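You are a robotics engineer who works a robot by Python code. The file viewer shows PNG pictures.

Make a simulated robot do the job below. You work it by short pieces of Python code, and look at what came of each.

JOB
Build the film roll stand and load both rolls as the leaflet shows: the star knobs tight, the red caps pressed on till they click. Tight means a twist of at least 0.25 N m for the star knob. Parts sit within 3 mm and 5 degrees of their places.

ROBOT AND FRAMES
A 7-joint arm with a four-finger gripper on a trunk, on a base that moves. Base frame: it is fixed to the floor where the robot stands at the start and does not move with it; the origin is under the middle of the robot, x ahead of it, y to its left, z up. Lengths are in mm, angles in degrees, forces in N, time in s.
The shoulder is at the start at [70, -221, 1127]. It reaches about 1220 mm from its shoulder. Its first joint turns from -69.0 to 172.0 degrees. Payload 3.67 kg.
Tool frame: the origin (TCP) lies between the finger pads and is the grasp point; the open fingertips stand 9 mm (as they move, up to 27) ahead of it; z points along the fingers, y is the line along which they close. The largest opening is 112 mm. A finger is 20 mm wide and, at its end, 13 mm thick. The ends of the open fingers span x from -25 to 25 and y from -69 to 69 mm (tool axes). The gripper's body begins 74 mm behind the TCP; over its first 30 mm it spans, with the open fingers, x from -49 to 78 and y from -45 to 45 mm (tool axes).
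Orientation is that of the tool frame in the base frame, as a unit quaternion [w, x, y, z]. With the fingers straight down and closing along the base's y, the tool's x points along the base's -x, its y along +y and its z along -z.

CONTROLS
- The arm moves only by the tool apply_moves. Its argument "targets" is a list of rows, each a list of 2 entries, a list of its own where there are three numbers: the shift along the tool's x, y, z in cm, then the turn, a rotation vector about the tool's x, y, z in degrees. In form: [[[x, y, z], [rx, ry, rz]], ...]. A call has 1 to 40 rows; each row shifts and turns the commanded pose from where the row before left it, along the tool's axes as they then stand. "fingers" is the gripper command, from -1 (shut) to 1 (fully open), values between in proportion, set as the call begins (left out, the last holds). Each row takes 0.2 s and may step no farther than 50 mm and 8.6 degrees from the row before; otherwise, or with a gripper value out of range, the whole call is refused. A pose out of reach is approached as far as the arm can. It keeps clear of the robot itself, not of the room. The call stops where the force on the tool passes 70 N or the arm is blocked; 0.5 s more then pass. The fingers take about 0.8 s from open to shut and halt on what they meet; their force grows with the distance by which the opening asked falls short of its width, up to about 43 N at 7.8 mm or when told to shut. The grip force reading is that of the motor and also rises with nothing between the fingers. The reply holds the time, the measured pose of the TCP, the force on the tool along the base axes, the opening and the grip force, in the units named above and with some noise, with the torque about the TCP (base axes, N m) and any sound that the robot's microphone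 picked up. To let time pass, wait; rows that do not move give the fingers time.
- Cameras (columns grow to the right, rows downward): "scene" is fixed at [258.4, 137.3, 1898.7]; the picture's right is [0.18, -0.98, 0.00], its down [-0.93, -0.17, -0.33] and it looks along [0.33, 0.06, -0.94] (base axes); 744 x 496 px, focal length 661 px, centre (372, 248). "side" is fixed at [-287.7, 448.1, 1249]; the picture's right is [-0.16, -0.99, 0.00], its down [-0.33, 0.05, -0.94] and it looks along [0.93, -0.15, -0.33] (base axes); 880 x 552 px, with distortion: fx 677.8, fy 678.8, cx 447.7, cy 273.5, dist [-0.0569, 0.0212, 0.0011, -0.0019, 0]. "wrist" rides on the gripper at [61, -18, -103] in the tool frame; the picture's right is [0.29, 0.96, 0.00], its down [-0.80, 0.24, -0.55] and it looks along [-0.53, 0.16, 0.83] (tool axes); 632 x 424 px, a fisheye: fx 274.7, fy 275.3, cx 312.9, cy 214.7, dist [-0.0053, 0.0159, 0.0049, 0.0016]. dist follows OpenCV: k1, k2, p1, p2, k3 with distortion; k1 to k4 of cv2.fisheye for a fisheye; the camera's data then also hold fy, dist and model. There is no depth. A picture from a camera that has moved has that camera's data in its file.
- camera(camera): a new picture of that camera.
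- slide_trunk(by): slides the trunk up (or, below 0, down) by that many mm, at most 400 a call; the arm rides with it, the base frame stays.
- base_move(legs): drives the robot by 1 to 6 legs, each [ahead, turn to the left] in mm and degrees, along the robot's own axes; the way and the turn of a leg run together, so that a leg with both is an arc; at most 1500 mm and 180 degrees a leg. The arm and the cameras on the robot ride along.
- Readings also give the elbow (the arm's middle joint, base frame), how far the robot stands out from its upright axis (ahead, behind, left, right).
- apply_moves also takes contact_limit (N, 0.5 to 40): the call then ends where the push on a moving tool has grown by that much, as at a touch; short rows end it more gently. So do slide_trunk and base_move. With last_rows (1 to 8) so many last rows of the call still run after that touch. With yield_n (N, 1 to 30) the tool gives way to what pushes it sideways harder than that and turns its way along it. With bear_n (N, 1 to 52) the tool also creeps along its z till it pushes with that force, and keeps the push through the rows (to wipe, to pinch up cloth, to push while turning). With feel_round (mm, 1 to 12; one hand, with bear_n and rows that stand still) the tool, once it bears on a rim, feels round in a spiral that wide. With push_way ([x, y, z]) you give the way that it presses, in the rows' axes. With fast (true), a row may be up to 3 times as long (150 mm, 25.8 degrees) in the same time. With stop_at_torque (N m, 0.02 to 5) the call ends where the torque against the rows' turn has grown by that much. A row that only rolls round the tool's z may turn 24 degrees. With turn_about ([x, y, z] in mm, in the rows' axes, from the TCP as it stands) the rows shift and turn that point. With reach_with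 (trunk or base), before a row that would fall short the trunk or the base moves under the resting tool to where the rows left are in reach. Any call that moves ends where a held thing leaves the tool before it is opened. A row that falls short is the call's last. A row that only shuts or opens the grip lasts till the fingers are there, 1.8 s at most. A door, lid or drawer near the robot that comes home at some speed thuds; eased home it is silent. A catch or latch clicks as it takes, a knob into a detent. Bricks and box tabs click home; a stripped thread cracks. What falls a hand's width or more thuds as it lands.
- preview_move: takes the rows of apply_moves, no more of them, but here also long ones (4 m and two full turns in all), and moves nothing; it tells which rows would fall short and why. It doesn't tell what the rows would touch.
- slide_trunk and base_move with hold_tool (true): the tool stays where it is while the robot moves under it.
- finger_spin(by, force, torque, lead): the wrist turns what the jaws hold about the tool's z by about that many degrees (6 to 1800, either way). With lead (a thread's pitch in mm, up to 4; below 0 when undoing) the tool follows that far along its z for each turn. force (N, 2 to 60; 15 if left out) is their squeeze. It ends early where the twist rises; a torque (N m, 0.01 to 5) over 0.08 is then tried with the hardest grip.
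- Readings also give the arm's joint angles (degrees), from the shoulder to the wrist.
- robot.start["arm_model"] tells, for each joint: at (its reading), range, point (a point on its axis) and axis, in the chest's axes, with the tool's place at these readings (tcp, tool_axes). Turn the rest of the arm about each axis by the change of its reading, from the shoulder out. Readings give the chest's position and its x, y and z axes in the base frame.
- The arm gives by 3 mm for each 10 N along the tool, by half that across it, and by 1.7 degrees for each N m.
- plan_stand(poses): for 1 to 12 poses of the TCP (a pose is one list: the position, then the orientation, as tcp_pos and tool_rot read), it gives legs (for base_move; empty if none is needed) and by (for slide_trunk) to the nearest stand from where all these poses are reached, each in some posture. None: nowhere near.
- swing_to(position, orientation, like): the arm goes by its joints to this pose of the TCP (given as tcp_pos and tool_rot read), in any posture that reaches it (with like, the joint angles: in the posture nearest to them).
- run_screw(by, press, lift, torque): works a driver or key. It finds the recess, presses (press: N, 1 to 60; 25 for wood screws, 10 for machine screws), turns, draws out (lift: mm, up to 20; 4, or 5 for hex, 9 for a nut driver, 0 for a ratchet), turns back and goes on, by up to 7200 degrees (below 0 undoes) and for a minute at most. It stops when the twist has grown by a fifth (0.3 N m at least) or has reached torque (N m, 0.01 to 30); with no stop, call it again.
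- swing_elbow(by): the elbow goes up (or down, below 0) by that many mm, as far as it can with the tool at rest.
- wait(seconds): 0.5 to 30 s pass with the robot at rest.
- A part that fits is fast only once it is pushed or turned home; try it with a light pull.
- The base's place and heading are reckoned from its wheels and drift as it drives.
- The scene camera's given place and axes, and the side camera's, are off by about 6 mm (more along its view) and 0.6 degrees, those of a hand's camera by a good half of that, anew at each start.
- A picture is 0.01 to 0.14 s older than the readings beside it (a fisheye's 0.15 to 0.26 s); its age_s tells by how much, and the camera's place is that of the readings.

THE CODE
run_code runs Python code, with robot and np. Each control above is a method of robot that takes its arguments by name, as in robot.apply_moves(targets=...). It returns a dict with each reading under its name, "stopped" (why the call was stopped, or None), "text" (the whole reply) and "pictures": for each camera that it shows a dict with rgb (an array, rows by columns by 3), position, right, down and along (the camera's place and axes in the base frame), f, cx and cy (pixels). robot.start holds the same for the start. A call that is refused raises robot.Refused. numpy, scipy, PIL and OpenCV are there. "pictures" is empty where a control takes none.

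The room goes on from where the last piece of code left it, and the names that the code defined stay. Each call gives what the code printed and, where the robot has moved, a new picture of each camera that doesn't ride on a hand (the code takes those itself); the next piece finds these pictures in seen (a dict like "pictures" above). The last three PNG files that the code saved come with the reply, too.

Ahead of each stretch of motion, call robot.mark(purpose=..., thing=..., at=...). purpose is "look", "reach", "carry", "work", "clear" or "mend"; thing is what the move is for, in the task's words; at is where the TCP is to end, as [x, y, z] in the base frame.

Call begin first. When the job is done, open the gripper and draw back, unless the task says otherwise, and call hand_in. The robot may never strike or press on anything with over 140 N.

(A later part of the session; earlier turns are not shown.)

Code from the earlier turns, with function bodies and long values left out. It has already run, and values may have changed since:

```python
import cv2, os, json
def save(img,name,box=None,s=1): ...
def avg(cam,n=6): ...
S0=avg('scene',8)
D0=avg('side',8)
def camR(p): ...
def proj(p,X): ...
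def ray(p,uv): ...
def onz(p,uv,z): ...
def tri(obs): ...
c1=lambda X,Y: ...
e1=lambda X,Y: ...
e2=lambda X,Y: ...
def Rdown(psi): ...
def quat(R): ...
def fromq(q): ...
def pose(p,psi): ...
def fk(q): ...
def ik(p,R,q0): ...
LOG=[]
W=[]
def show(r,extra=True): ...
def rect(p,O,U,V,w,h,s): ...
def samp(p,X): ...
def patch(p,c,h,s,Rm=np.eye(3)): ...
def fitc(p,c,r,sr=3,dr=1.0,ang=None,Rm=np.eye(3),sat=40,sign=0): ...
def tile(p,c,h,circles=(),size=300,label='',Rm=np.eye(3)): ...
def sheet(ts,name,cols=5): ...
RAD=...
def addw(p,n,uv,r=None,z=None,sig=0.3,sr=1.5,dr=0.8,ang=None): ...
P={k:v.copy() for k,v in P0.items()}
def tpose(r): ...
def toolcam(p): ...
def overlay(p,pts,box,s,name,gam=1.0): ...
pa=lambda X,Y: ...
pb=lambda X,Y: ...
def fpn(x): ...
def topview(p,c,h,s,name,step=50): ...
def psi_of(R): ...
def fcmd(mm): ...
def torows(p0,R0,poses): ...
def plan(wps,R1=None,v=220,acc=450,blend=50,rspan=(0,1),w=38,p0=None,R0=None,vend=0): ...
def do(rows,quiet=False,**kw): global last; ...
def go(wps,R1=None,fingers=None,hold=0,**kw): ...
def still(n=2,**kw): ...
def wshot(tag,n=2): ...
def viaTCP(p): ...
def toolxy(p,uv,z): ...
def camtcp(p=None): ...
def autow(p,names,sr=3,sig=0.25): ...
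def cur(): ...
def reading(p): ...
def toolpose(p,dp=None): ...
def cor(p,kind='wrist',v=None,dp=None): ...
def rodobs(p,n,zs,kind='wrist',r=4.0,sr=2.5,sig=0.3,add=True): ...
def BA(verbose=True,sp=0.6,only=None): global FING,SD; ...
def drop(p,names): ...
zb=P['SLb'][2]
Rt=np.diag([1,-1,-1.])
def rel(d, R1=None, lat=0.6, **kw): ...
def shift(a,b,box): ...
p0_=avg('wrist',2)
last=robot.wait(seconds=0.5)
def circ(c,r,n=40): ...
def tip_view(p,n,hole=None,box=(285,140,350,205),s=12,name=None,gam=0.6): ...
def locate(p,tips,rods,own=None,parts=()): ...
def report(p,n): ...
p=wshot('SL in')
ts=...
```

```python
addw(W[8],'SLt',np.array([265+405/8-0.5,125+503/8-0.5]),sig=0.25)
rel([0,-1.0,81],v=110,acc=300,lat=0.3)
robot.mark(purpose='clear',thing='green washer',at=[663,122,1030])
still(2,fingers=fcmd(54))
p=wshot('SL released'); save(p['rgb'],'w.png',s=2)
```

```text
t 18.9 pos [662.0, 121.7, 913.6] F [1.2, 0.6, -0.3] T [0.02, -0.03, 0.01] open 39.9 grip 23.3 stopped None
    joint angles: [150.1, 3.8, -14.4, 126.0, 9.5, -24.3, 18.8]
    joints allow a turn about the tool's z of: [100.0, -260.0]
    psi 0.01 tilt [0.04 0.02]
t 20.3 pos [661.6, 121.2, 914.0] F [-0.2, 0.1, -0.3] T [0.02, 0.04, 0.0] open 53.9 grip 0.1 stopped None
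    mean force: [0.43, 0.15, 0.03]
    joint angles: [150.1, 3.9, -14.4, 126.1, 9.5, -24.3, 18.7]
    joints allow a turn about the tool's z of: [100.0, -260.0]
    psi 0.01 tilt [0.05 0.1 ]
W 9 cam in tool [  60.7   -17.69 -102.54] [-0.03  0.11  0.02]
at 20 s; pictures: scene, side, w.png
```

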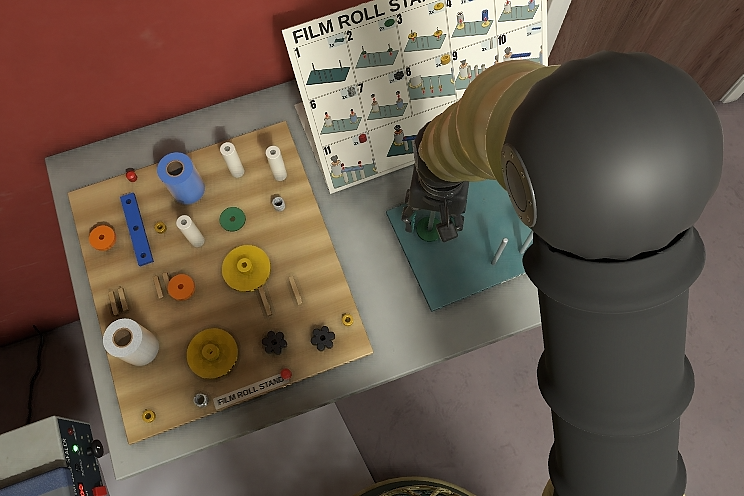

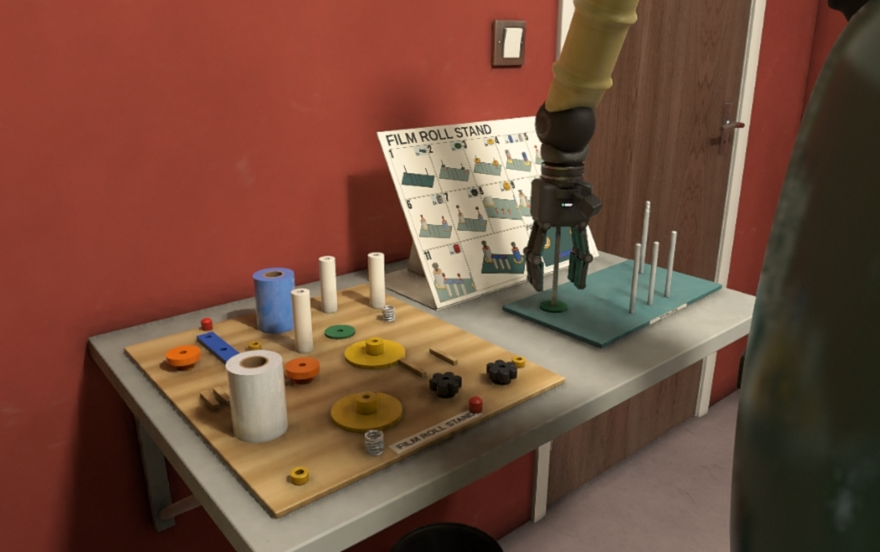

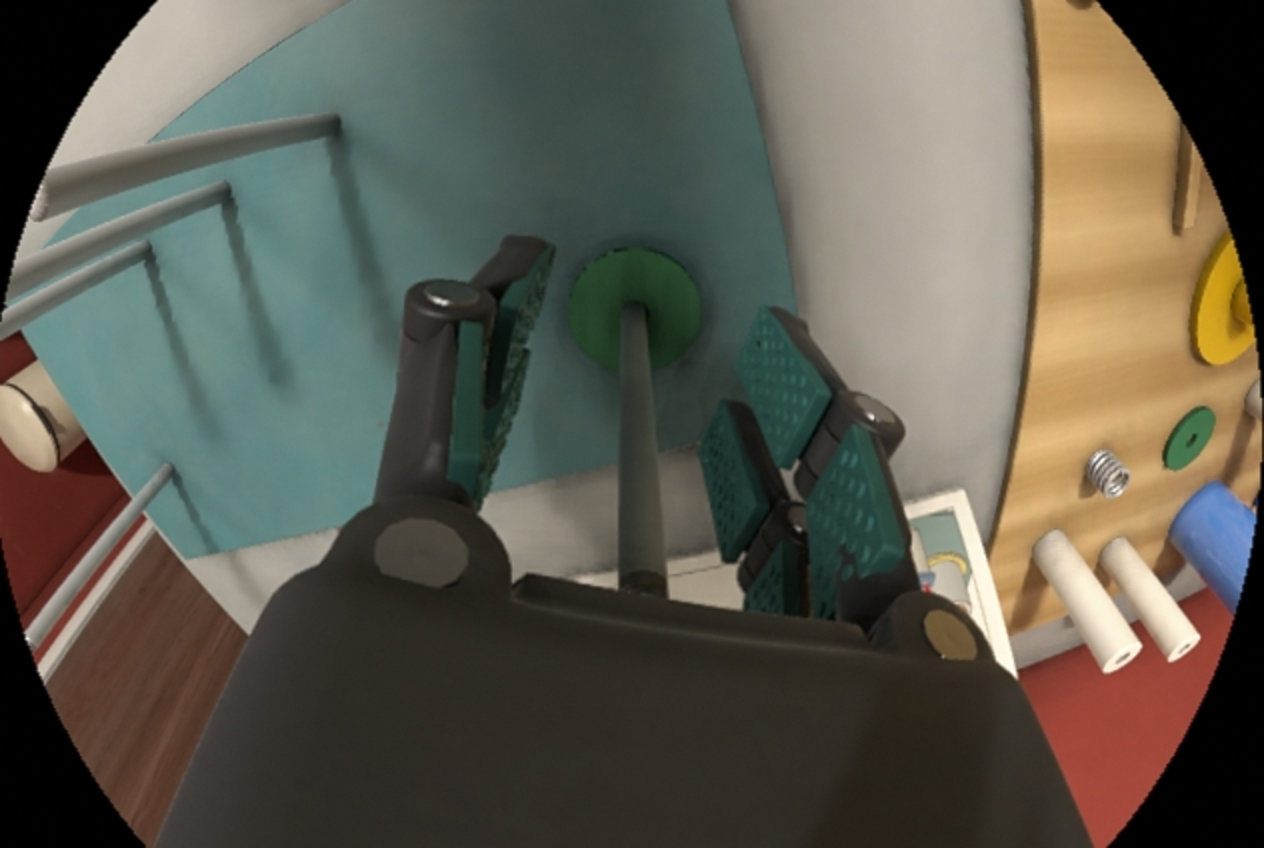

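```python
p=W[9]
ts=locate(p,[],[('SLt',zb+25,zb+100,4),('SRt',zb+20,zb+100,3),('PLt',zb+15,zb+90,4),('PMt',zb+15,zb+80,3),('PRt',zb+15,zb+80,3)],'SLt',[])
BA(only=1,sp=1.0); report(p,'SLt')
for n in ['SLt','SRt','PLt','PMt','PRt','SLb','G1','wFR']: print(n,P[n],SD[n])
def tipz(o): return 27.3-(max(o/2-6.6,0))**2/(2*68.0)
def hand_pts(o):
    tz=tipz(o); pts=[]
    for sy in(-1,1):
        for x in np.linspace(-26,26,9):
            for z,yo in [(tz,13),(tz-12,14),(tz-25,15),(tz-38,19),(tz-50,23)]:
                pts+=[[x,sy*o/2,z],[x,sy*(o/2+yo),z]]
            for f in(.25,.5,.75): pts.append([x,sy*((o/2+23)*(1-f)+45*f),(tz-50)*(1-f)-74*f])
    for x in np.linspace(-49,78,14):
        for y in np.linspace(-45,45,10): pts.append([x,y,-74 if x<60 else -80])
    for x in(80,95,105):
        for y in(-45,-20,5): pts.append([x,y,-90])
    return np.array(pts,float)
OBJ={'G1':22,'Y1':40,'Y2':40,'RB':30,'RW':30,'O1':22,'O2':22,'T1':12,'T2':12,'T3':12,'Sp1':9,'Sp2':9,'K1':20,'K2':20,'C1':9,'C2':9,'C3':9,'R1':8,'R2':8,'B1':13,'B2':13,'B3':13,'SLt':4,'SRt':4,'PLt':4,'PMt':4,'PRt':4}
EXO={}
def cyls(skip=()):
    out=[]
    for n,r in OBJ.items():
        if n in skip: continue
        if n[0]=='Y': out+=[(n,P[n][:2],12,P[n][2]),(n+'f',P[n][:2],40,P[n][2]-16)]
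        else: out.append((n,P[n][:2],r,P[n][2]))
    return out+[(n,)+tuple(v) for n,v in EXO.items() if n not in skip]
LB=tri([(cor(S0,'scene'),(330.5,193.5)),(cor(D0,'side'),(436,308.5))])[0]; LT=tri([(cor(S0,'scene'),(282,30)),(cor(D0,'side'),(376.5,131.5))])[0]; LR=tri([(cor(S0,'scene'),(548,115.5)),(cor(D0,'side'),(598,255.5))])[0]
def clear(poses,o,skip=(),held=None):
    H=hand_pts(o)
    if held: H=np.vstack([H,circ([0,0,held[1]],held[0],16),[[0,0,held[1]]]])
    ps=[]; p0,R0=cur()
    for p,R in poses:
        ps+=[(p0+(p-p0)*f,R) for f in(.25,.5,.75,1)]; p0=p
    X=np.vstack([p+R.apply(H) for p,R in ps]); res=[]
    for n,c,r,zt in cyls(skip):
        dr=np.linalg.norm(X[:,:2]-c,axis=1)-r; dz=X[:,2]-zt
        res.append((float(np.where((dr<0)&(dz<0),np.maximum(dr,dz),np.hypot(np.maximum(dr,0),np.maximum(dz,0))).min()),n))
    U=LR-LB; V=LT-LB; a=np.clip((X-LB)@U/(U@U),0,1); b=np.clip((X-LB)@V/(V@V),0,1)
    res.append((float(np.linalg.norm(X-LB-a[:,None]*U-b[:,None]*V,axis=1).min()),'leaflet'))
    res.sort(); print('clear',[(n,round(d,1)) for d,n in res[:5]]); return res[0][0]
def travel(wps,psi,o,fingers=None,skip=(),held=None,minc=4,**kw):
    rows,poses=plan(wps,psi,**kw); c=clear(poses,o,skip,held); pv=robot.preview_move(targets=rows)['text']
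    if c<minc or 'every row is in reach' not in pv: print('NOT MOVED',pv); return False
    do(rows,**({} if fingers is None else {'fingers':fcmd(fingers)})); return True
g=P['G1']; t_,R_=cur()
clear([(np.array([g[0],g[1],874.]),Rdown(-10))]*1,54,['G1','SLt'])
robot.mark(purpose='reach',thing='green washer',at=[float(g[0]),float(g[1]),874])
if travel([[t_[0],t_[1],1045],[g[0],g[1],1030],[g[0],g[1],903]],-10,54,skip=['G1'],blend=[35,60],rspan=(0.2,0.8)):
    p=wshot('over G1'); save(p['rgb'],'w.png',s=2)
```

```text
SLt [(872, np.float64(-0.06), 4.0), (897, np.float64(-0.2), 4.0), (922, np.float64(-0.1), 3.9), (947, np.float64(-0.3), 3.8)]
SRt [(867, np.float64(0.5), 3.9), (907, np.float64(0.7), 4.2), (947, np.float64(0.8), 4.2)]
PLt [(862, np.float64(1.06), 3.8), (887, np.float64(0.6), 4.0), (912, np.float64(1.06), 3.8), (937, np.float64(0.96), 3.8)]
PMt [(862, np.float64(0.8), 4.0), (894, np.float64(0.9), 3.9), (927, np.float64(1.0), 3.9)]
PRt [(862, np.float64(0.7), 4.0), (894, np.float64(0.84), 4.0), (927, np.float64(1.64), 3.8)]
chi2/n 0.47 wrist [-2.39  1.2  -3.09 -0.11  0.08 -0.49] sd [0.22 0.3  0.63 0.06 0.08 0.08] cam in tool [  61.    -20.5  -106.73]
wrist SL released [-0.88 -0.08  0.   -0.02 -0.04 -0.01] [] [('PRt', -0.9)]
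SLt in tool [ -1.83   0.82 -65.87] tool [660.96 121.25 913.57] tilt [0.1  0.08]
SLt [662.67 121.98 979.44] [0.56 0.46 0.81]
SRt [797.12 -86.71 979.27] [1.01 1.01 0.85]
PLt [622.79   9.23 958.46] [0.57 0.67 0.82]
PMt [650.46 -33.84 951.1 ] [0.64 0.79 0.83]
PRt [678.81 -77.62 958.24] [0.72 0.91 0.81]
SLb [662.67 122.   848.64] [0.57 0.48 0.99]
G1 [621.63 454.17 850.82] [0.78 1.04 0.94]
wFR [442.52 179.03 845.56] [0.78 0.65 1.01]
clear [('Sp1', 3.1), ('Y1f', 9.2), ('RB', 16.4), ('T1', 16.6), ('T2', 30.3)]
clear [('SLt', 10.9), ('RB', 16.5), ('T1', 16.7), ('Y1f', 27.6), ('Sp1', 28.3)]
t 23.7 pos [621.7, 458.4, 902.1] F [0.1, 0.6, 0.2] T [-0.01, -0.01, -0.01] open 53.9 grip 0.0 stopped None
    joint angles: [137.4, -12.2, 4.9, 97.6, 8.9, -39.3, 56.6]
    joints allow a turn about the tool's z of: [20.0, -280.0]
    psi -9.8 tilt [-0.16 -0.16]
W 10 cam in tool [  60.25  -18.49 -105.05] [-0.13 -0.05  0.14]
at 24 s; pictures: scene, side, w.png
```

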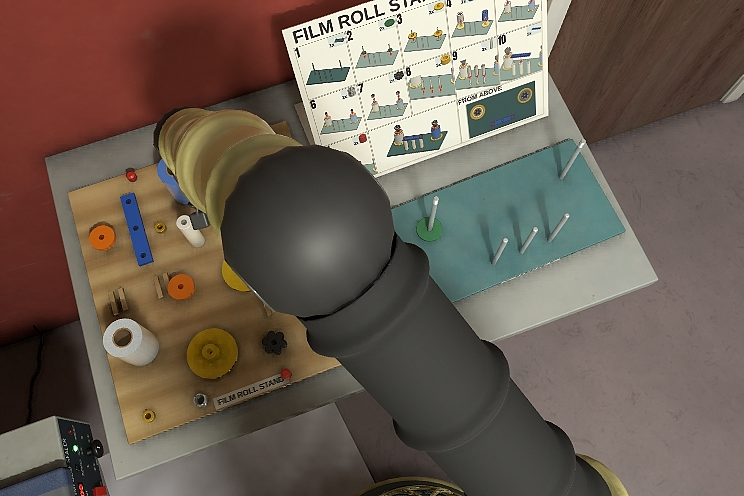

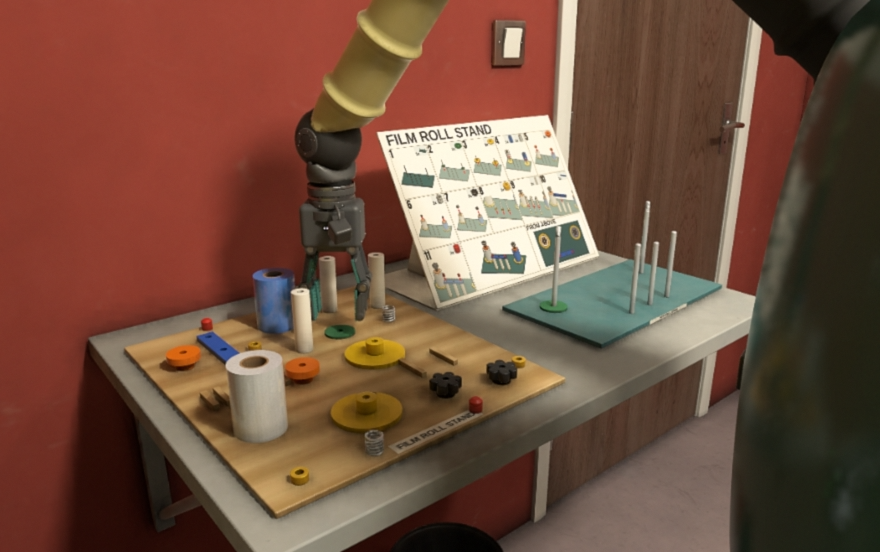

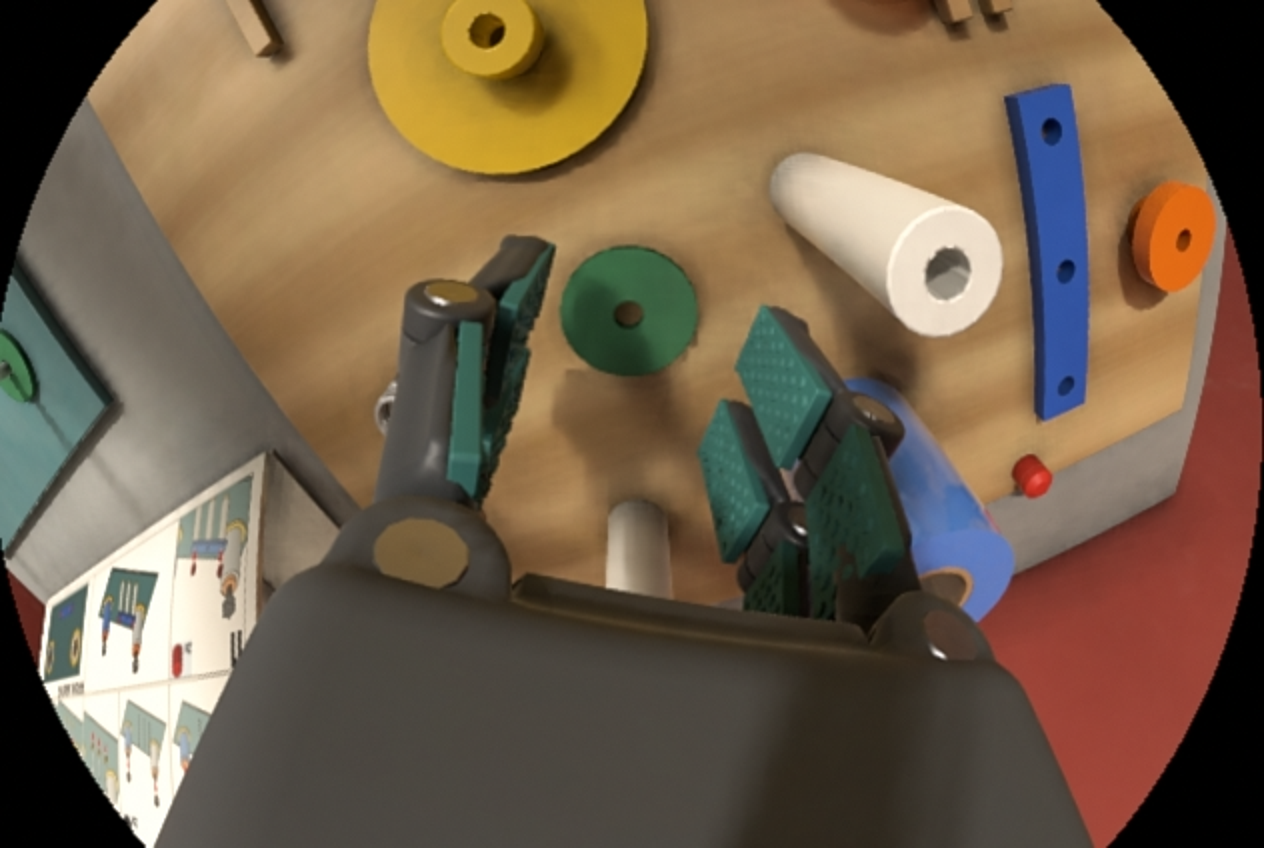

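```python
p=W[10]
ts=autow(p,['G1','Y1','T1','B1','B2','B3','O1'],sr=3); ts+=autow(W[3],['Y1','O2'],sr=3)
BA(only=3,sp=1.0); e=report(p,'G1'); report(W[3],'G2'); report(W[2],'G2'); sheet(ts,'a.png',5)
```

```text
chi2/n 0.47 wrist [-2.38  1.29 -3.34 -0.11  0.09 -0.48] sd [0.21 0.29 0.62 0.05 0.07 0.07] cam in tool [  61.06  -20.51 -106.99]
wrist over G1 [ 0.49 -1.05  2.18  0.01  0.01  0.02] [] []
wrist G2 gripped [-0.45  0.22  0.5   0.01  0.01  0.  ] [] []
wrist SL released [-0.75 -0.2   0.   -0.01 -0.04 -0.01] [] [('PRt', -0.9)]
G1 in tool [-0.01 -1.31 55.39] tool [622.45 457.01 905.01] tilt [-0.17 -0.15]
G2 in tool [ 1.47  1.65 25.12] tool [577.07 318.5  874.64] tilt [ 0.01 -0.07]
G2 in tool [ 2.33  1.16 23.98] tool [577.92 318.98 873.5 ] tilt [ 0.01 -0.06]
at 24 s; pictures: a.png
```

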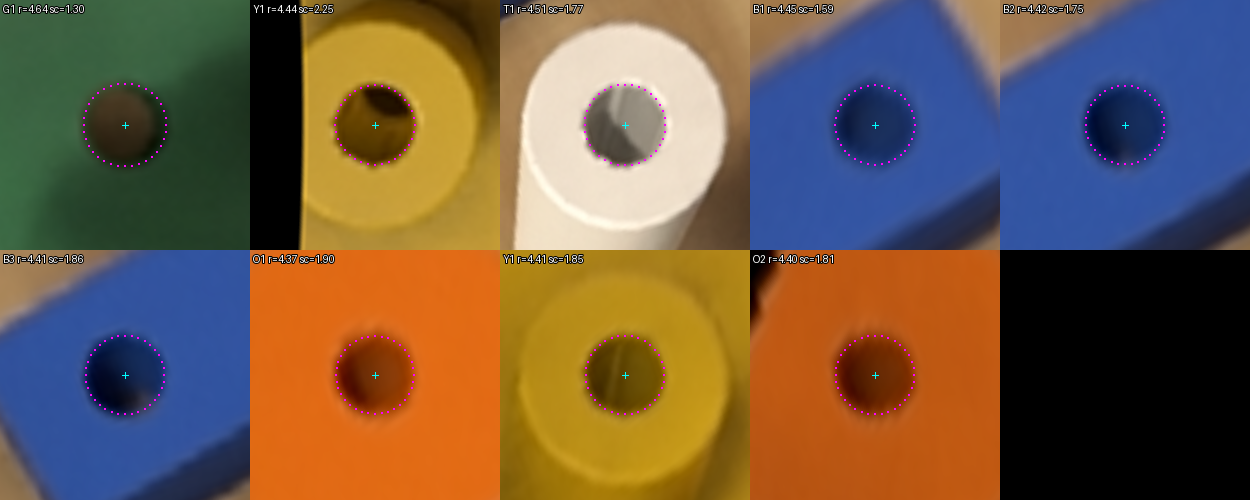

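```python
drop(W[3],['Y1','O2'])
rel([e[0],e[1],e[2]-23.8],v=100,acc=250,lat=0.8)
still(3,fingers=fcmd(35))
p=wshot('G1 gripped'); save(p['rgb'],'w.png',(200,80,440,280),4)
```

```text
t 24.9 pos [621.6, 454.7, 873.3] F [-0.2, 0.4, 5.7] T [0.04, -0.06, -0.04] open 53.9 grip 0.0 stopped None
    joint angles: [135.2, -12.2, 4.6, 98.0, 9.0, -36.5, 56.3]
    joints allow a turn about the tool's z of: [20.0, -280.0]
    psi -9.84 tilt [-0.02 -0.04]
t 26.3 pos [622.6, 454.1, 876.0] F [-1.0, -0.6, 8.2] T [0.0, 0.02, -0.02] open 40.9 grip 25.7 stopped None
    mean force: [-0.81, -0.26, 7.48]
    joint angles: [135.3, -12.3, 4.6, 98.1, 9.1, -36.5, 56.3]
    joints allow a turn about the tool's z of: [20.0, -280.0]
    psi -9.85 tilt [ 0.06 -0.02]
W 11 cam in tool [  60.07  -18.18 -101.32] [-0.03 -0.11  0.03]
at 26 s; pictures: scene, side, w.png
```

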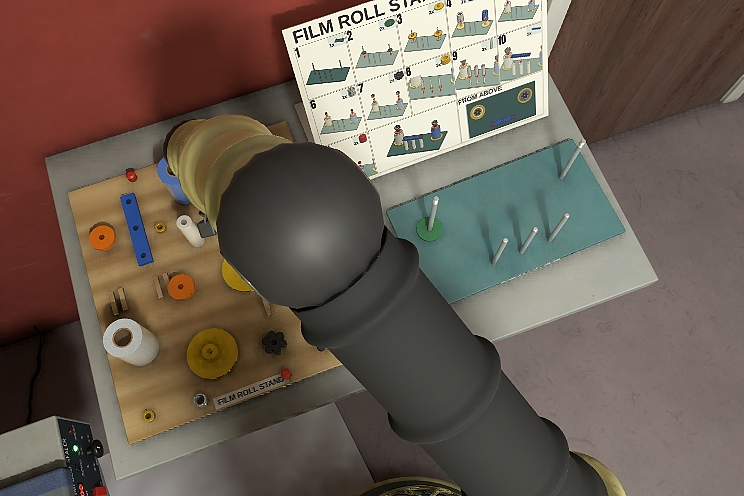

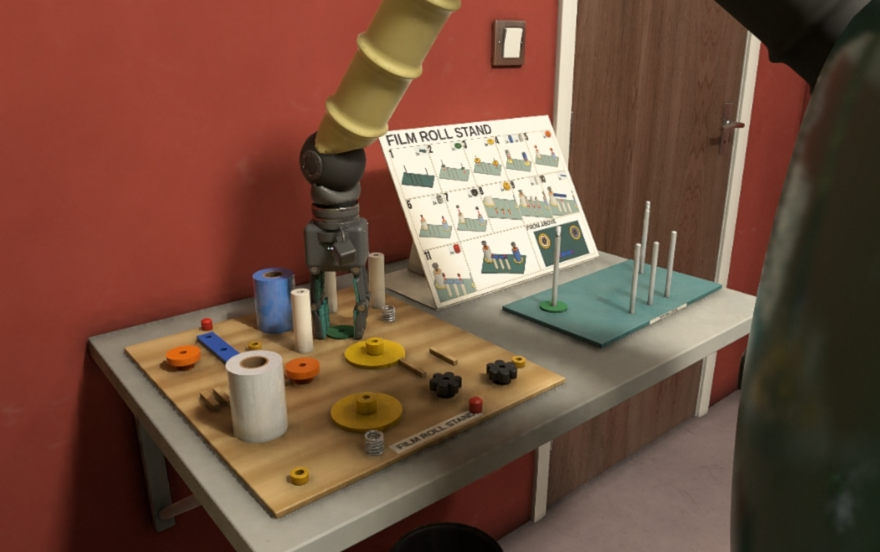

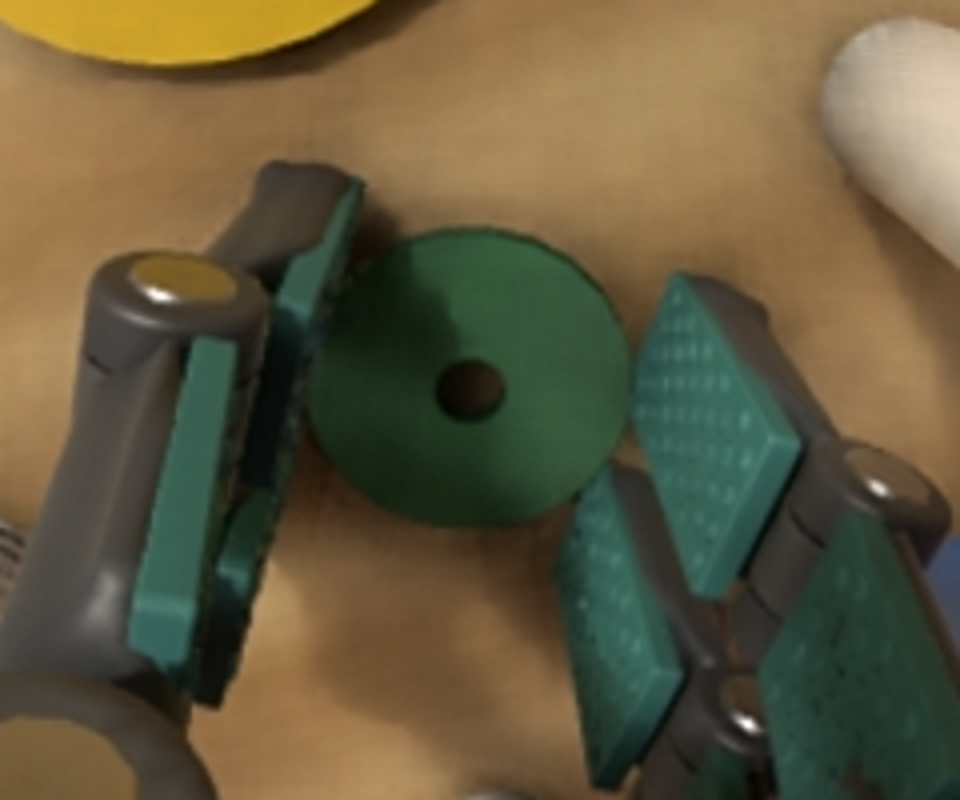

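```python
OBJ.pop('G1',None); g=P['SRt']; t_,R_=cur()
robot.mark(purpose='carry',thing='green washer',at=[float(g[0]),float(g[1]),914])
if travel([[t_[0],t_[1],1040],[690,150,1075],[g[0],g[1],1090],[g[0],g[1],1032]],25,41,held=(22,28),blend=[60,100,35],rspan=(0.2,0.85)):
    p=wshot('over SR'); save(p['rgb'],'w.png',s=2.5)
```

```text
clear [('Y1f', 13.0), ('T1', 18.3), ('RB', 23.8), ('SRt', 25.3), ('Sp1', 28.1)]
t 30.8 pos [796.3, -88.9, 1030.7] F [-0.5, 0.3, -0.8] T [-0.03, -0.02, 0.03] open 40.9 grip 26.0 stopped None
    joint angles: [164.0, 20.1, -32.9, 113.4, -11.1, -42.9, -12.0]
    joints allow a turn about the tool's z of: [250.0, -170.0]
    psi 24.72 tilt [-0.17 -0.32]
W 12 cam in tool [  60.9   -18.08 -102.  ] [0.14 0.01 0.03]
at 31 s; pictures: scene, side, w.png
```

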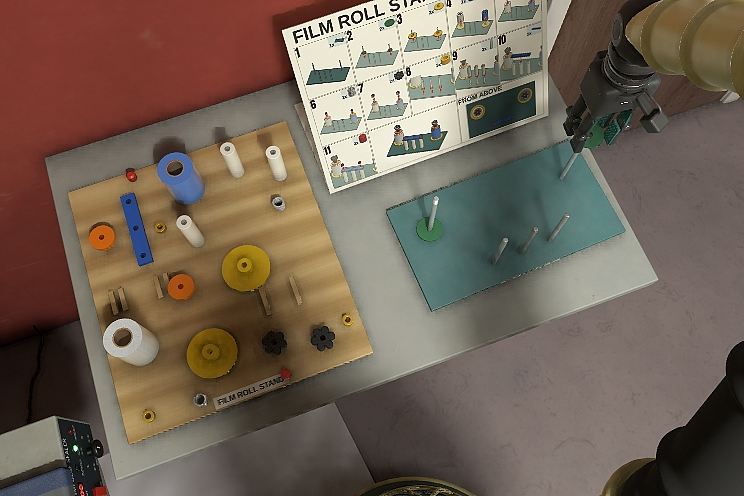

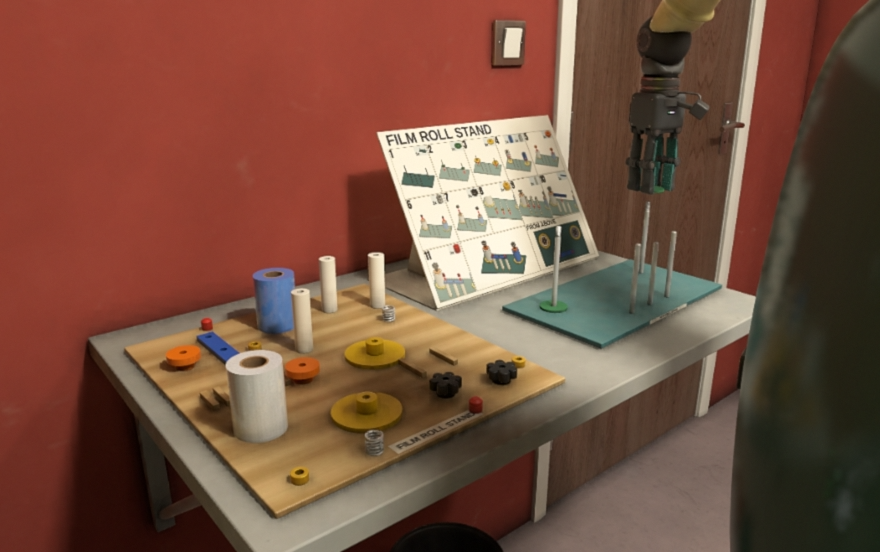

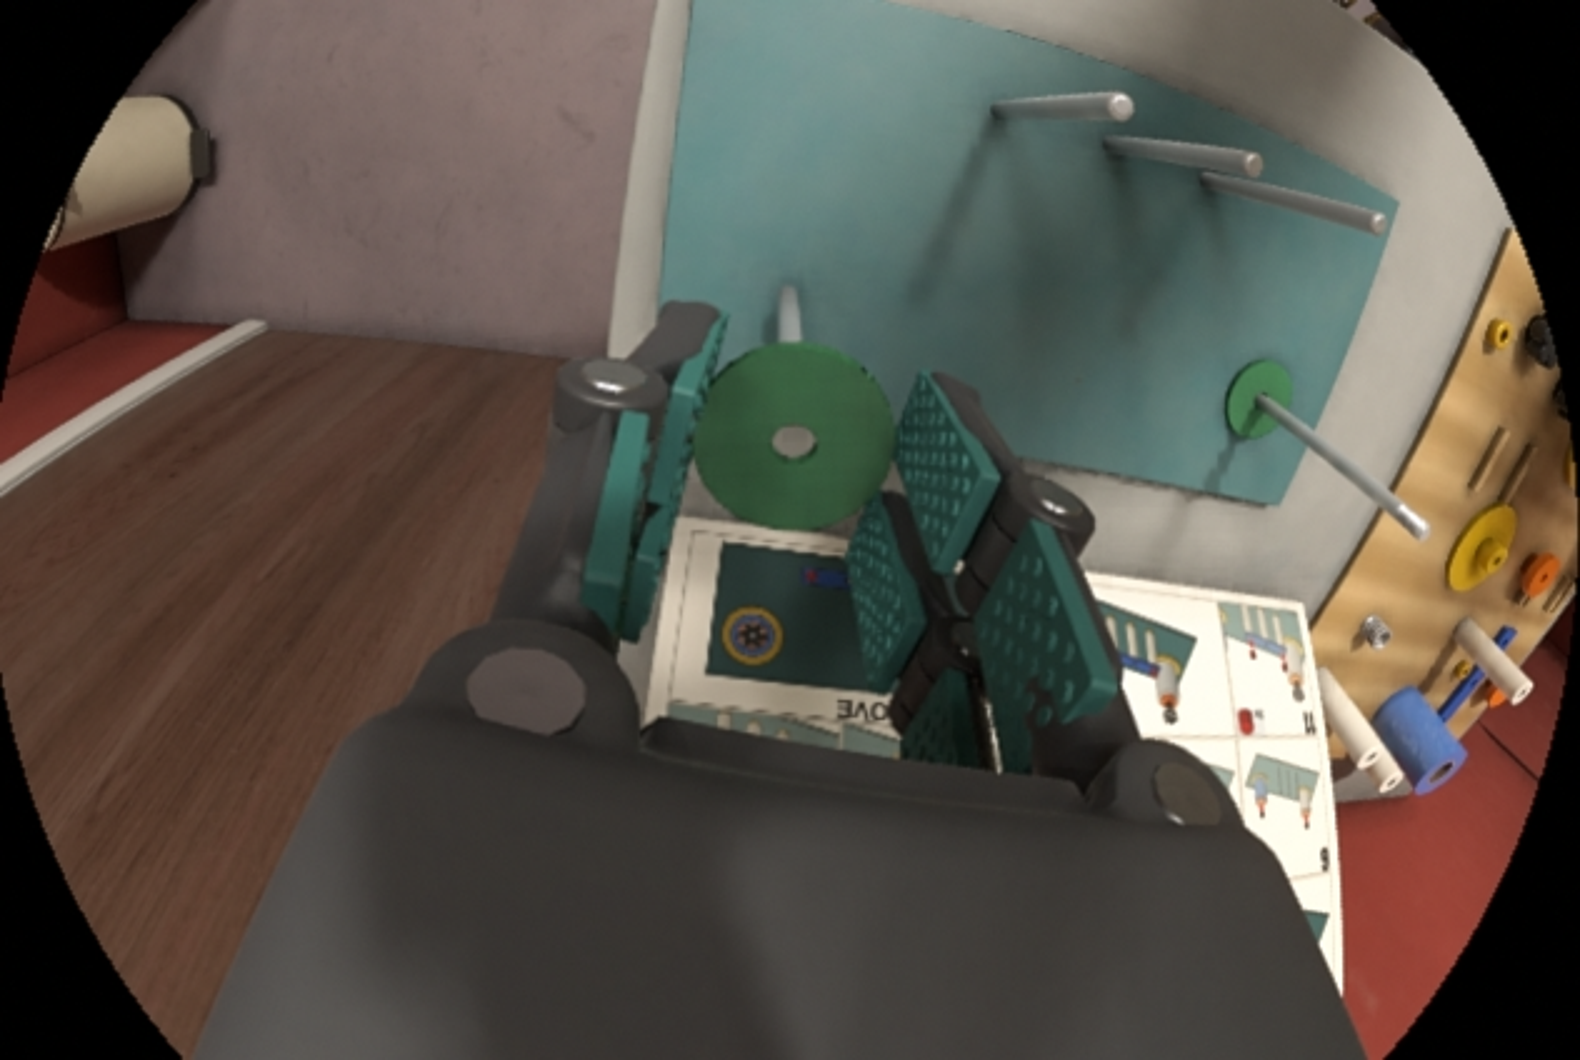

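```python
p=W[12]
RAD.update({'PLt':3.2,'PMt':3.2,'PRt':3.2,'SLt':3.3,'SRt':3.3})
ts=locate(p,['PLt','PMt','PRt'],[('SRt',zb+12,zb+50,3),('SLt',zb+25,zb+100,3),('PLt',zb+20,zb+90,3),('PMt',zb+20,zb+85,3),('PRt',zb+20,zb+85,3)],'SRt',[])
for n,uv in [('bFL',(1398,202)),('bBL',(1279,504)),('SRb',(789,294)),('SLt',(1423,532)),('C2',(1500,335)),('Y1',(1497,558)),('T1',(1523,689))]: addw(p,n,np.array(uv)/2.5-0.5,sig=0.7)
BA(only=2,sp=1.0); e=report(p,'SRt')
def held(p,r,z,rh=None,sr=2,dr=1.0,ang=None):
    q=cor(p,'tool'); c,rr,sc=fitc(q,[0,0,z],r,sr=sr,dr=dr,Rm=Rt,ang=ang); cs=[(c,rr)]; print('held',c,round(rr,2),round(sc,2))
    if rh: c3,r3,sc=fitc(q,c,rh,sr=1.5,dr=0.3,Rm=Rt); cs.append((c3,r3)); print('hole',c3,round(r3,2),round(sc,2))
    return cs,tile(q,c,r+6,cs,250,Rm=Rt)
for w_ in (W[8],p):
    cs,t=held(w_,22,24.5,4.7); ts.append(t)
sheet(ts,'a.png',5)
for n in ['SLt','SRt','PLt','PMt','PRt','SLb']: print(n,P[n],SD[n])
report(W[8],'SLt'); report(W[7],'SLt')
```

```text
SRt [(859, np.float64(0.5), 3.8), (878, np.float64(0.6), 3.9), (897, np.float64(0.7), 3.9)]
SLt [(872, np.float64(0.46), 4.0), (909, np.float64(0.06), 3.8), (947, np.float64(0.5), 4.0)]
PLt [(867, np.float64(-0.6), 4.1), (902, np.float64(-0.06), 3.8), (937, np.float64(-0.36), 3.9)]
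PMt [(867, np.float64(-0.44), 4.0), (899, np.float64(-0.56), 4.1), (932, np.float64(-0.56), 4.0)]
PRt [(867, np.float64(-1.84), 3.8), (899, np.float64(-0.6), 3.9), (932, np.float64(-1.06), 4.2)]
chi2/n 0.52 wrist [-2.46  1.2  -3.22 -0.1   0.06 -0.47] sd [0.2  0.29 0.62 0.05 0.06 0.07] cam in tool [  61.04  -20.58 -106.84]
wrist over SR [ 0.21 -0.88 -0.16  0.11  0.04 -0.11] [] [('PRt', 0.9)]
wrist SL released [-0.9   0.19  0.   -0.02 -0.04  0.01] [] [('PRt', -0.9)]
SRt in tool [-2.79  1.7  51.06] tool [ 796.52  -89.67 1029.82] tilt [-0.22 -0.21]
held [ 0.74 -0.2  24.5 ] 21.92 1.39
hole [ 1.43  0.17 24.5 ] 3.99 0.93
held [ 1.26 -0.32 24.5 ] 22.08 0.94
hole [ 1.69 -0.34 24.5 ] 4.09 1.31
SLt [662.84 122.3  978.94] [0.47 0.41 0.76]
SRt [798.15 -87.14 978.74] [0.7  0.69 0.81]
PLt [622.81   9.45 958.45] [0.5  0.51 0.74]
PMt [650.64 -33.77 950.83] [0.54 0.57 0.74]
PRt [678.92 -77.31 958.28] [0.59 0.64 0.74]
SLb [662.82 122.33 848.16] [0.49 0.43 0.85]
SLt in tool [-0.01 -0.93 15.1 ] tool [662.83 123.24 994.03] tilt [ 0.01 -0.02]
SLt in tool [ 1.12  1.35 30.7 ] tool [ 663.98  120.96 1009.63] tilt [-0.04 -0.02]
at 31 s; pictures: a.png
```

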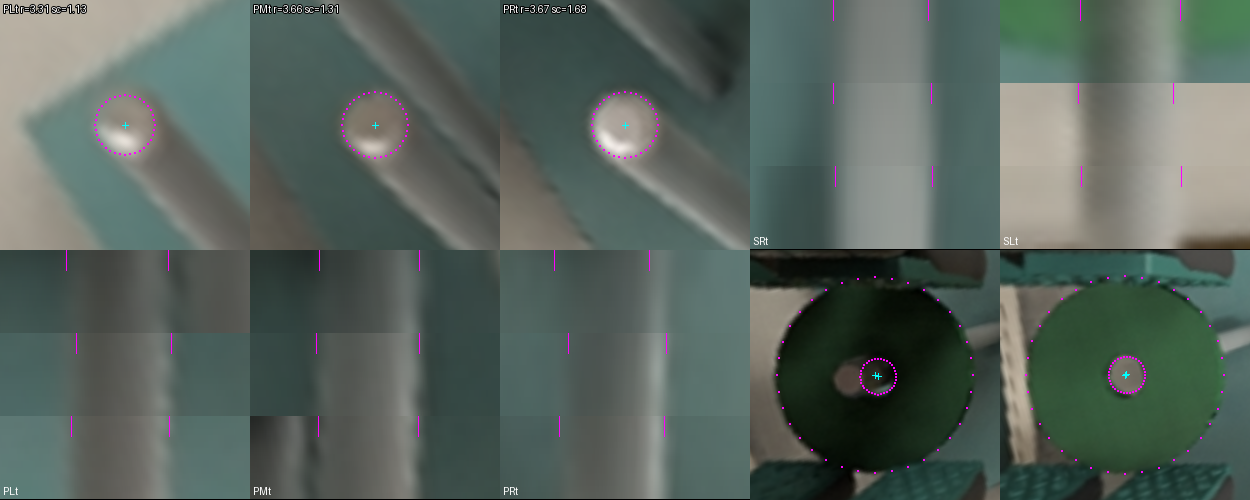

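```python
rel([e[0]-0.4,e[1]+0.1,e[2]-31],v=50,acc=150,lat=0.9)
p=wshot('SR tip')
RODS_R=[('SLt',zb+25,zb+100,3),('PLt',zb+20,zb+90,3),('PMt',zb+20,zb+85,3),('PRt',zb+20,zb+85,3)]
ts=locate(p,['PLt','PMt','PRt'],[('SRt',zb+12,zb+45,3)]+RODS_R,'SRt',[])
BA(only=1,sp=1.0); e=report(p,'SRt')
sheet([tip_view(p,'SRt',([0.5,0,24.7],4.7))],'w.png')
```

```text
t 32.0 pos [798.3, -86.0, 1008.7] F [0.6, -0.8, -0.1] T [-0.01, 0.03, 0.0] open 40.9 grip 25.9 stopped None
    joint angles: [162.2, 20.8, -32.4, 113.7, -11.1, -40.8, -11.7]
    joints allow a turn about the tool's z of: [250.0, -180.0]
    psi 24.67 tilt [-0.17 -0.26]
W 13 cam in tool [  60.42  -17.87 -102.76] [ 0.02  0.03 -0.09]
SRt [(859, np.float64(-0.7), 3.8), (875, np.float64(-0.4), 4.1), (892, np.float64(-0.46), 4.0)]
SLt [(872, np.float64(0.54), 4.0), (909, np.float64(0.1), 3.8), (947, np.float64(0.6), 3.9)]
PLt [(867, np.float64(0.56), 3.9), (902, np.float64(0.56), 3.9), (937, np.float64(0.5), 3.9)]
PMt [(867, np.float64(0.56), 4.1), (899, np.float64(0.46), 4.1), (932, np.float64(0.34), 4.1)]
PRt [(867, np.float64(0.84), 4.1), (899, np.float64(0.8), 4.0), (932, np.float64(0.5), 4.2)]
chi2/n 0.52 wrist [-2.48  1.15 -3.23 -0.07  0.05 -0.48] sd [0.19 0.29 0.62 0.05 0.06 0.06] cam in tool [  61.08  -20.61 -106.82]
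wrist SL released [-0.88  0.15  0.   -0.02 -0.04  0.01] [] [('PRt', -0.9)]
SRt in tool [ 0.98 -1.41 30.15] tool [ 798.65  -85.53 1008.77] tilt [-0.15 -0.2 ]
at 32 s; pictures: scene, side, w.png
```

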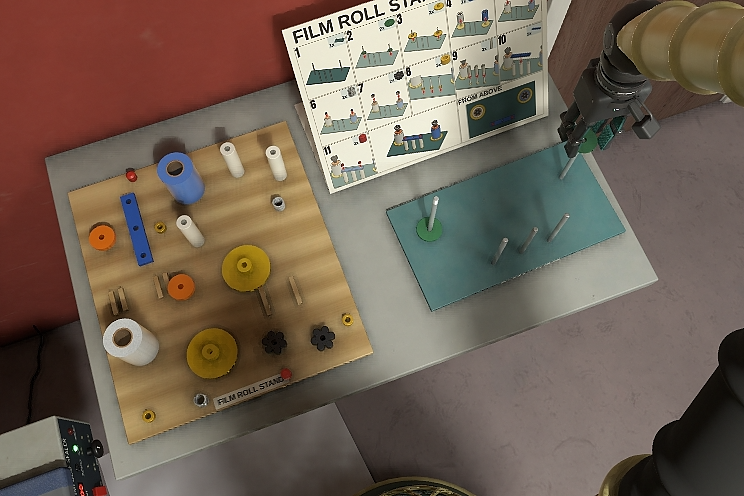

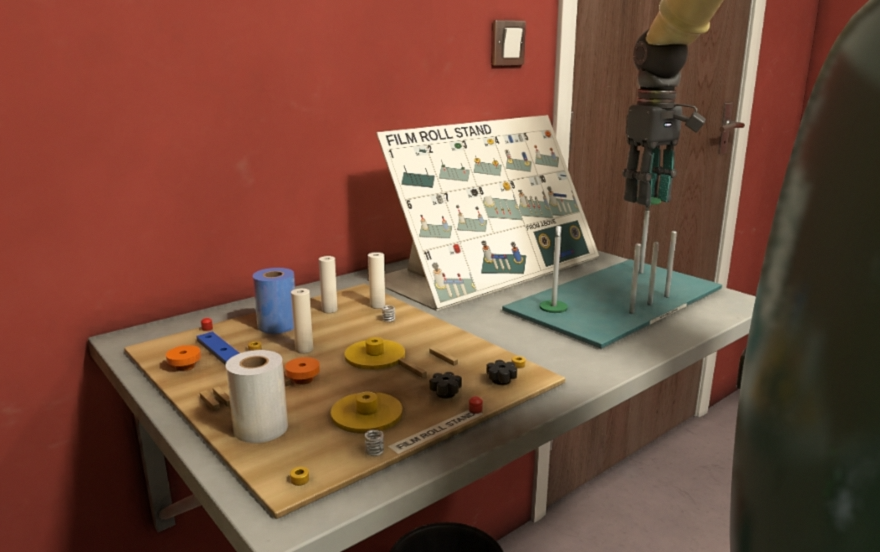

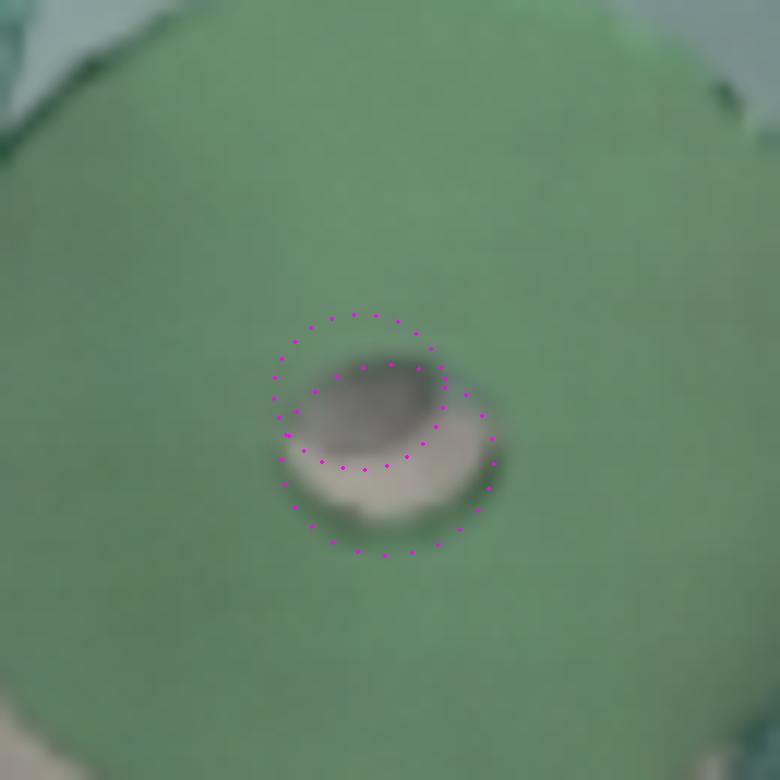

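```python
r=do([[[0.04,-0.11,0.06],[0,0,0]],[[0,-0.01,0.12],[0,0,0]]]+[[[0,0,0.15],[0,0,0]]]*2+[[[0,0,0.3],[0,0,0]]]*3,contact_limit=3)
p=wshot('SR in')
ts=locate(p,['PLt','PMt','PRt'],[('SRt',zb+12,zb+35,3)]+RODS_R,'SRt',[])
BA(only=1,sp=1.0); e=report(p,'SRt')
sheet([tip_view(p,'SRt',([0.5,0,24.7],4.7))],'w.png')
```

```text
t 34.4 pos [797.5, -86.7, 996.1] F [2.1, -0.5, 0.0] T [-0.01, -0.06, 0.0] open 40.9 grip 25.6 stopped None
    joint angles: [161.2, 21.3, -32.3, 114.0, -11.2, -39.3, -11.7]
    joints allow a turn about the tool's z of: [250.0, -180.0]
    psi 24.68 tilt [-0.19 -0.32]
W 14 cam in tool [  60.2   -17.64 -102.06] [-0.08 -0.06 -0.05]
SRt [(859, np.float64(0.4), 3.8), (870, np.float64(0.6), 3.9), (882, np.float64(0.64), 3.9)]
SLt [(872, np.float64(1.14), 4.1), (909, np.float64(0.76), 3.8), (947, np.float64(1.0), 3.9)]
PLt [(867, np.float64(0.9), 3.9), (902, np.float64(0.8), 3.8), (937, np.float64(0.64), 3.9)]
PMt [(867, np.float64(0.76), 4.0), (899, np.float64(0.54), 4.1), (932, np.float64(0.4), 4.1)]
PRt [(867, np.float64(-0.26), 3.8), (899, np.float64(0.76), 3.9), (932, np.float64(0.46), 4.1)]
chi2/n 0.53 wrist [-2.46  1.09 -3.21 -0.05  0.06 -0.49] sd [0.19 0.28 0.62 0.05 0.06 0.06] cam in tool [  61.12  -20.61 -106.77]
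wrist SL released [-0.94  0.18  0.   -0.02 -0.03  0.01] [] [('PRt', -0.9)]
SRt in tool [ 0.39 -0.46 15.98] tool [798.36 -86.62 994.7 ] tilt [-0.15 -0.27]
at 34 s; pictures: scene, side, w.png
```

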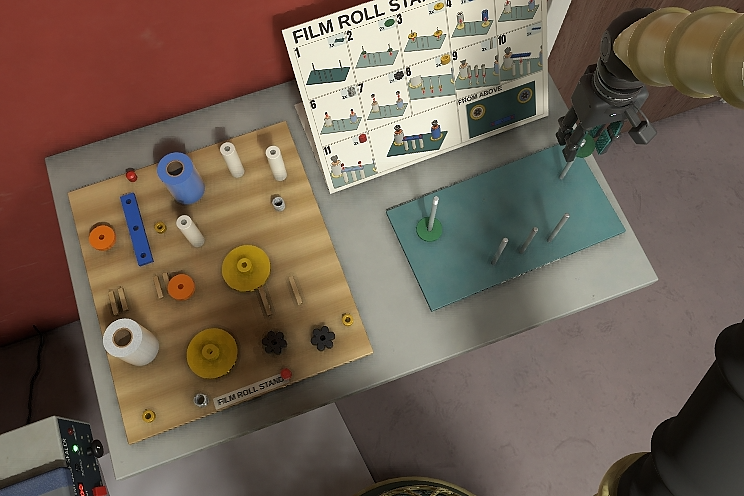

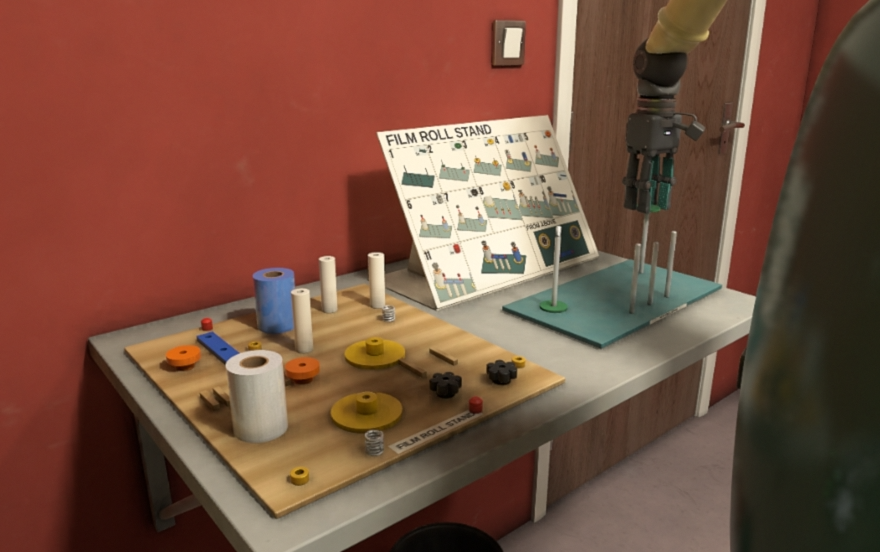

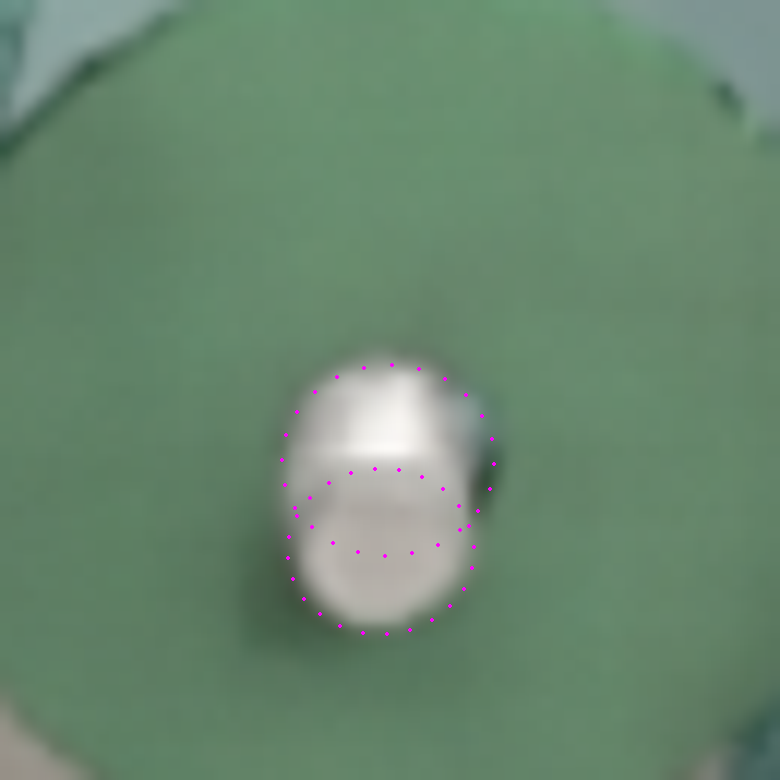

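```python
addw(W[14],'SRt',np.array([285+379/12-0.5,140+560/12-0.5]),sig=0.25)
def vdown(dz,dxy=(0,0),lat=0.4,**kw):
    t_,R_=cur(); d=R_.apply([dxy[0],dxy[1],0]); d[2]=0
    return go([t_+d+[0,0,-dz*lat],t_+d+[0,0,-dz]],None,blend=abs(dz)*0.3+0.1,**kw)
vdown(82,(0,-0.4),v=110,acc=300)
robot.mark(purpose='clear',thing='green washer',at=[798,-87,1030])
still(1,fingers=fcmd(48))
p=wshot('SR released'); save(p['rgb'],'w0.png',s=1.5)
g=P['Y1']; t_,R_=cur()
robot.mark(purpose='reach',thing='yellow flange',at=[float(g[0]),float(g[1]),884])
if travel([[t_[0],t_[1],1055],[g[0],g[1],1040],[g[0],g[1],915]],5,48,blend=[35,70],rspan=(0.2,0.8)):
    p=wshot('over Y1'); save(p['rgb'],'w.png',s=2)
```

```text
t 35.9 pos [798.5, -86.5, 914.4] F [2.8, -2.5, 0.9] T [-0.07, -0.11, -0.02] open 41.0 grip 23.7 stopped None
    joint angles: [154.1, 24.6, -31.0, 115.1, -11.6, -30.8, -11.4]
    joints allow a turn about the tool's z of: [250.0, -200.0]
    psi 24.72 tilt [-0.11 -0.37]
t 37.0 pos [798.5, -86.6, 914.3] F [0.3, -0.4, 0.0] T [0.0, 0.02, 0.0] open 48.2 grip 0.1 stopped None
    mean force: [0.75, -1.19, 0.41]
    joint angles: [154.1, 24.7, -31.0, 115.1, -11.6, -30.9, -11.4]
    joints allow a turn about the tool's z of: [250.0, -200.0]
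    psi 24.73 tilt [-0.14 -0.36]
W 15 cam in tool [  60.68  -18.08 -102.7 ] [0.04 0.04 0.05]
clear [('SRt', 11.8), ('Y1', 24.9), ('T1', 35.2), ('Y1f', 37.8), ('SLt', 43.5)]
t 42.3 pos [539.0, 410.3, 915.9] F [0.6, -0.1, 0.3] T [-0.02, 0.01, -0.01] open 48.2 grip 0.2 stopped None
    joint angles: [145.3, -12.2, 10.2, 111.0, 7.7, -32.8, 45.6]
    joints allow a turn about the tool's z of: [10.0, -280.0]
    psi 5.13 tilt [0.   0.15]
W 16 cam in tool [  60.    -17.06 -104.28] [-0.16  0.01 -0.05]
at 42 s; pictures: scene, side, w0.png, w.png
```

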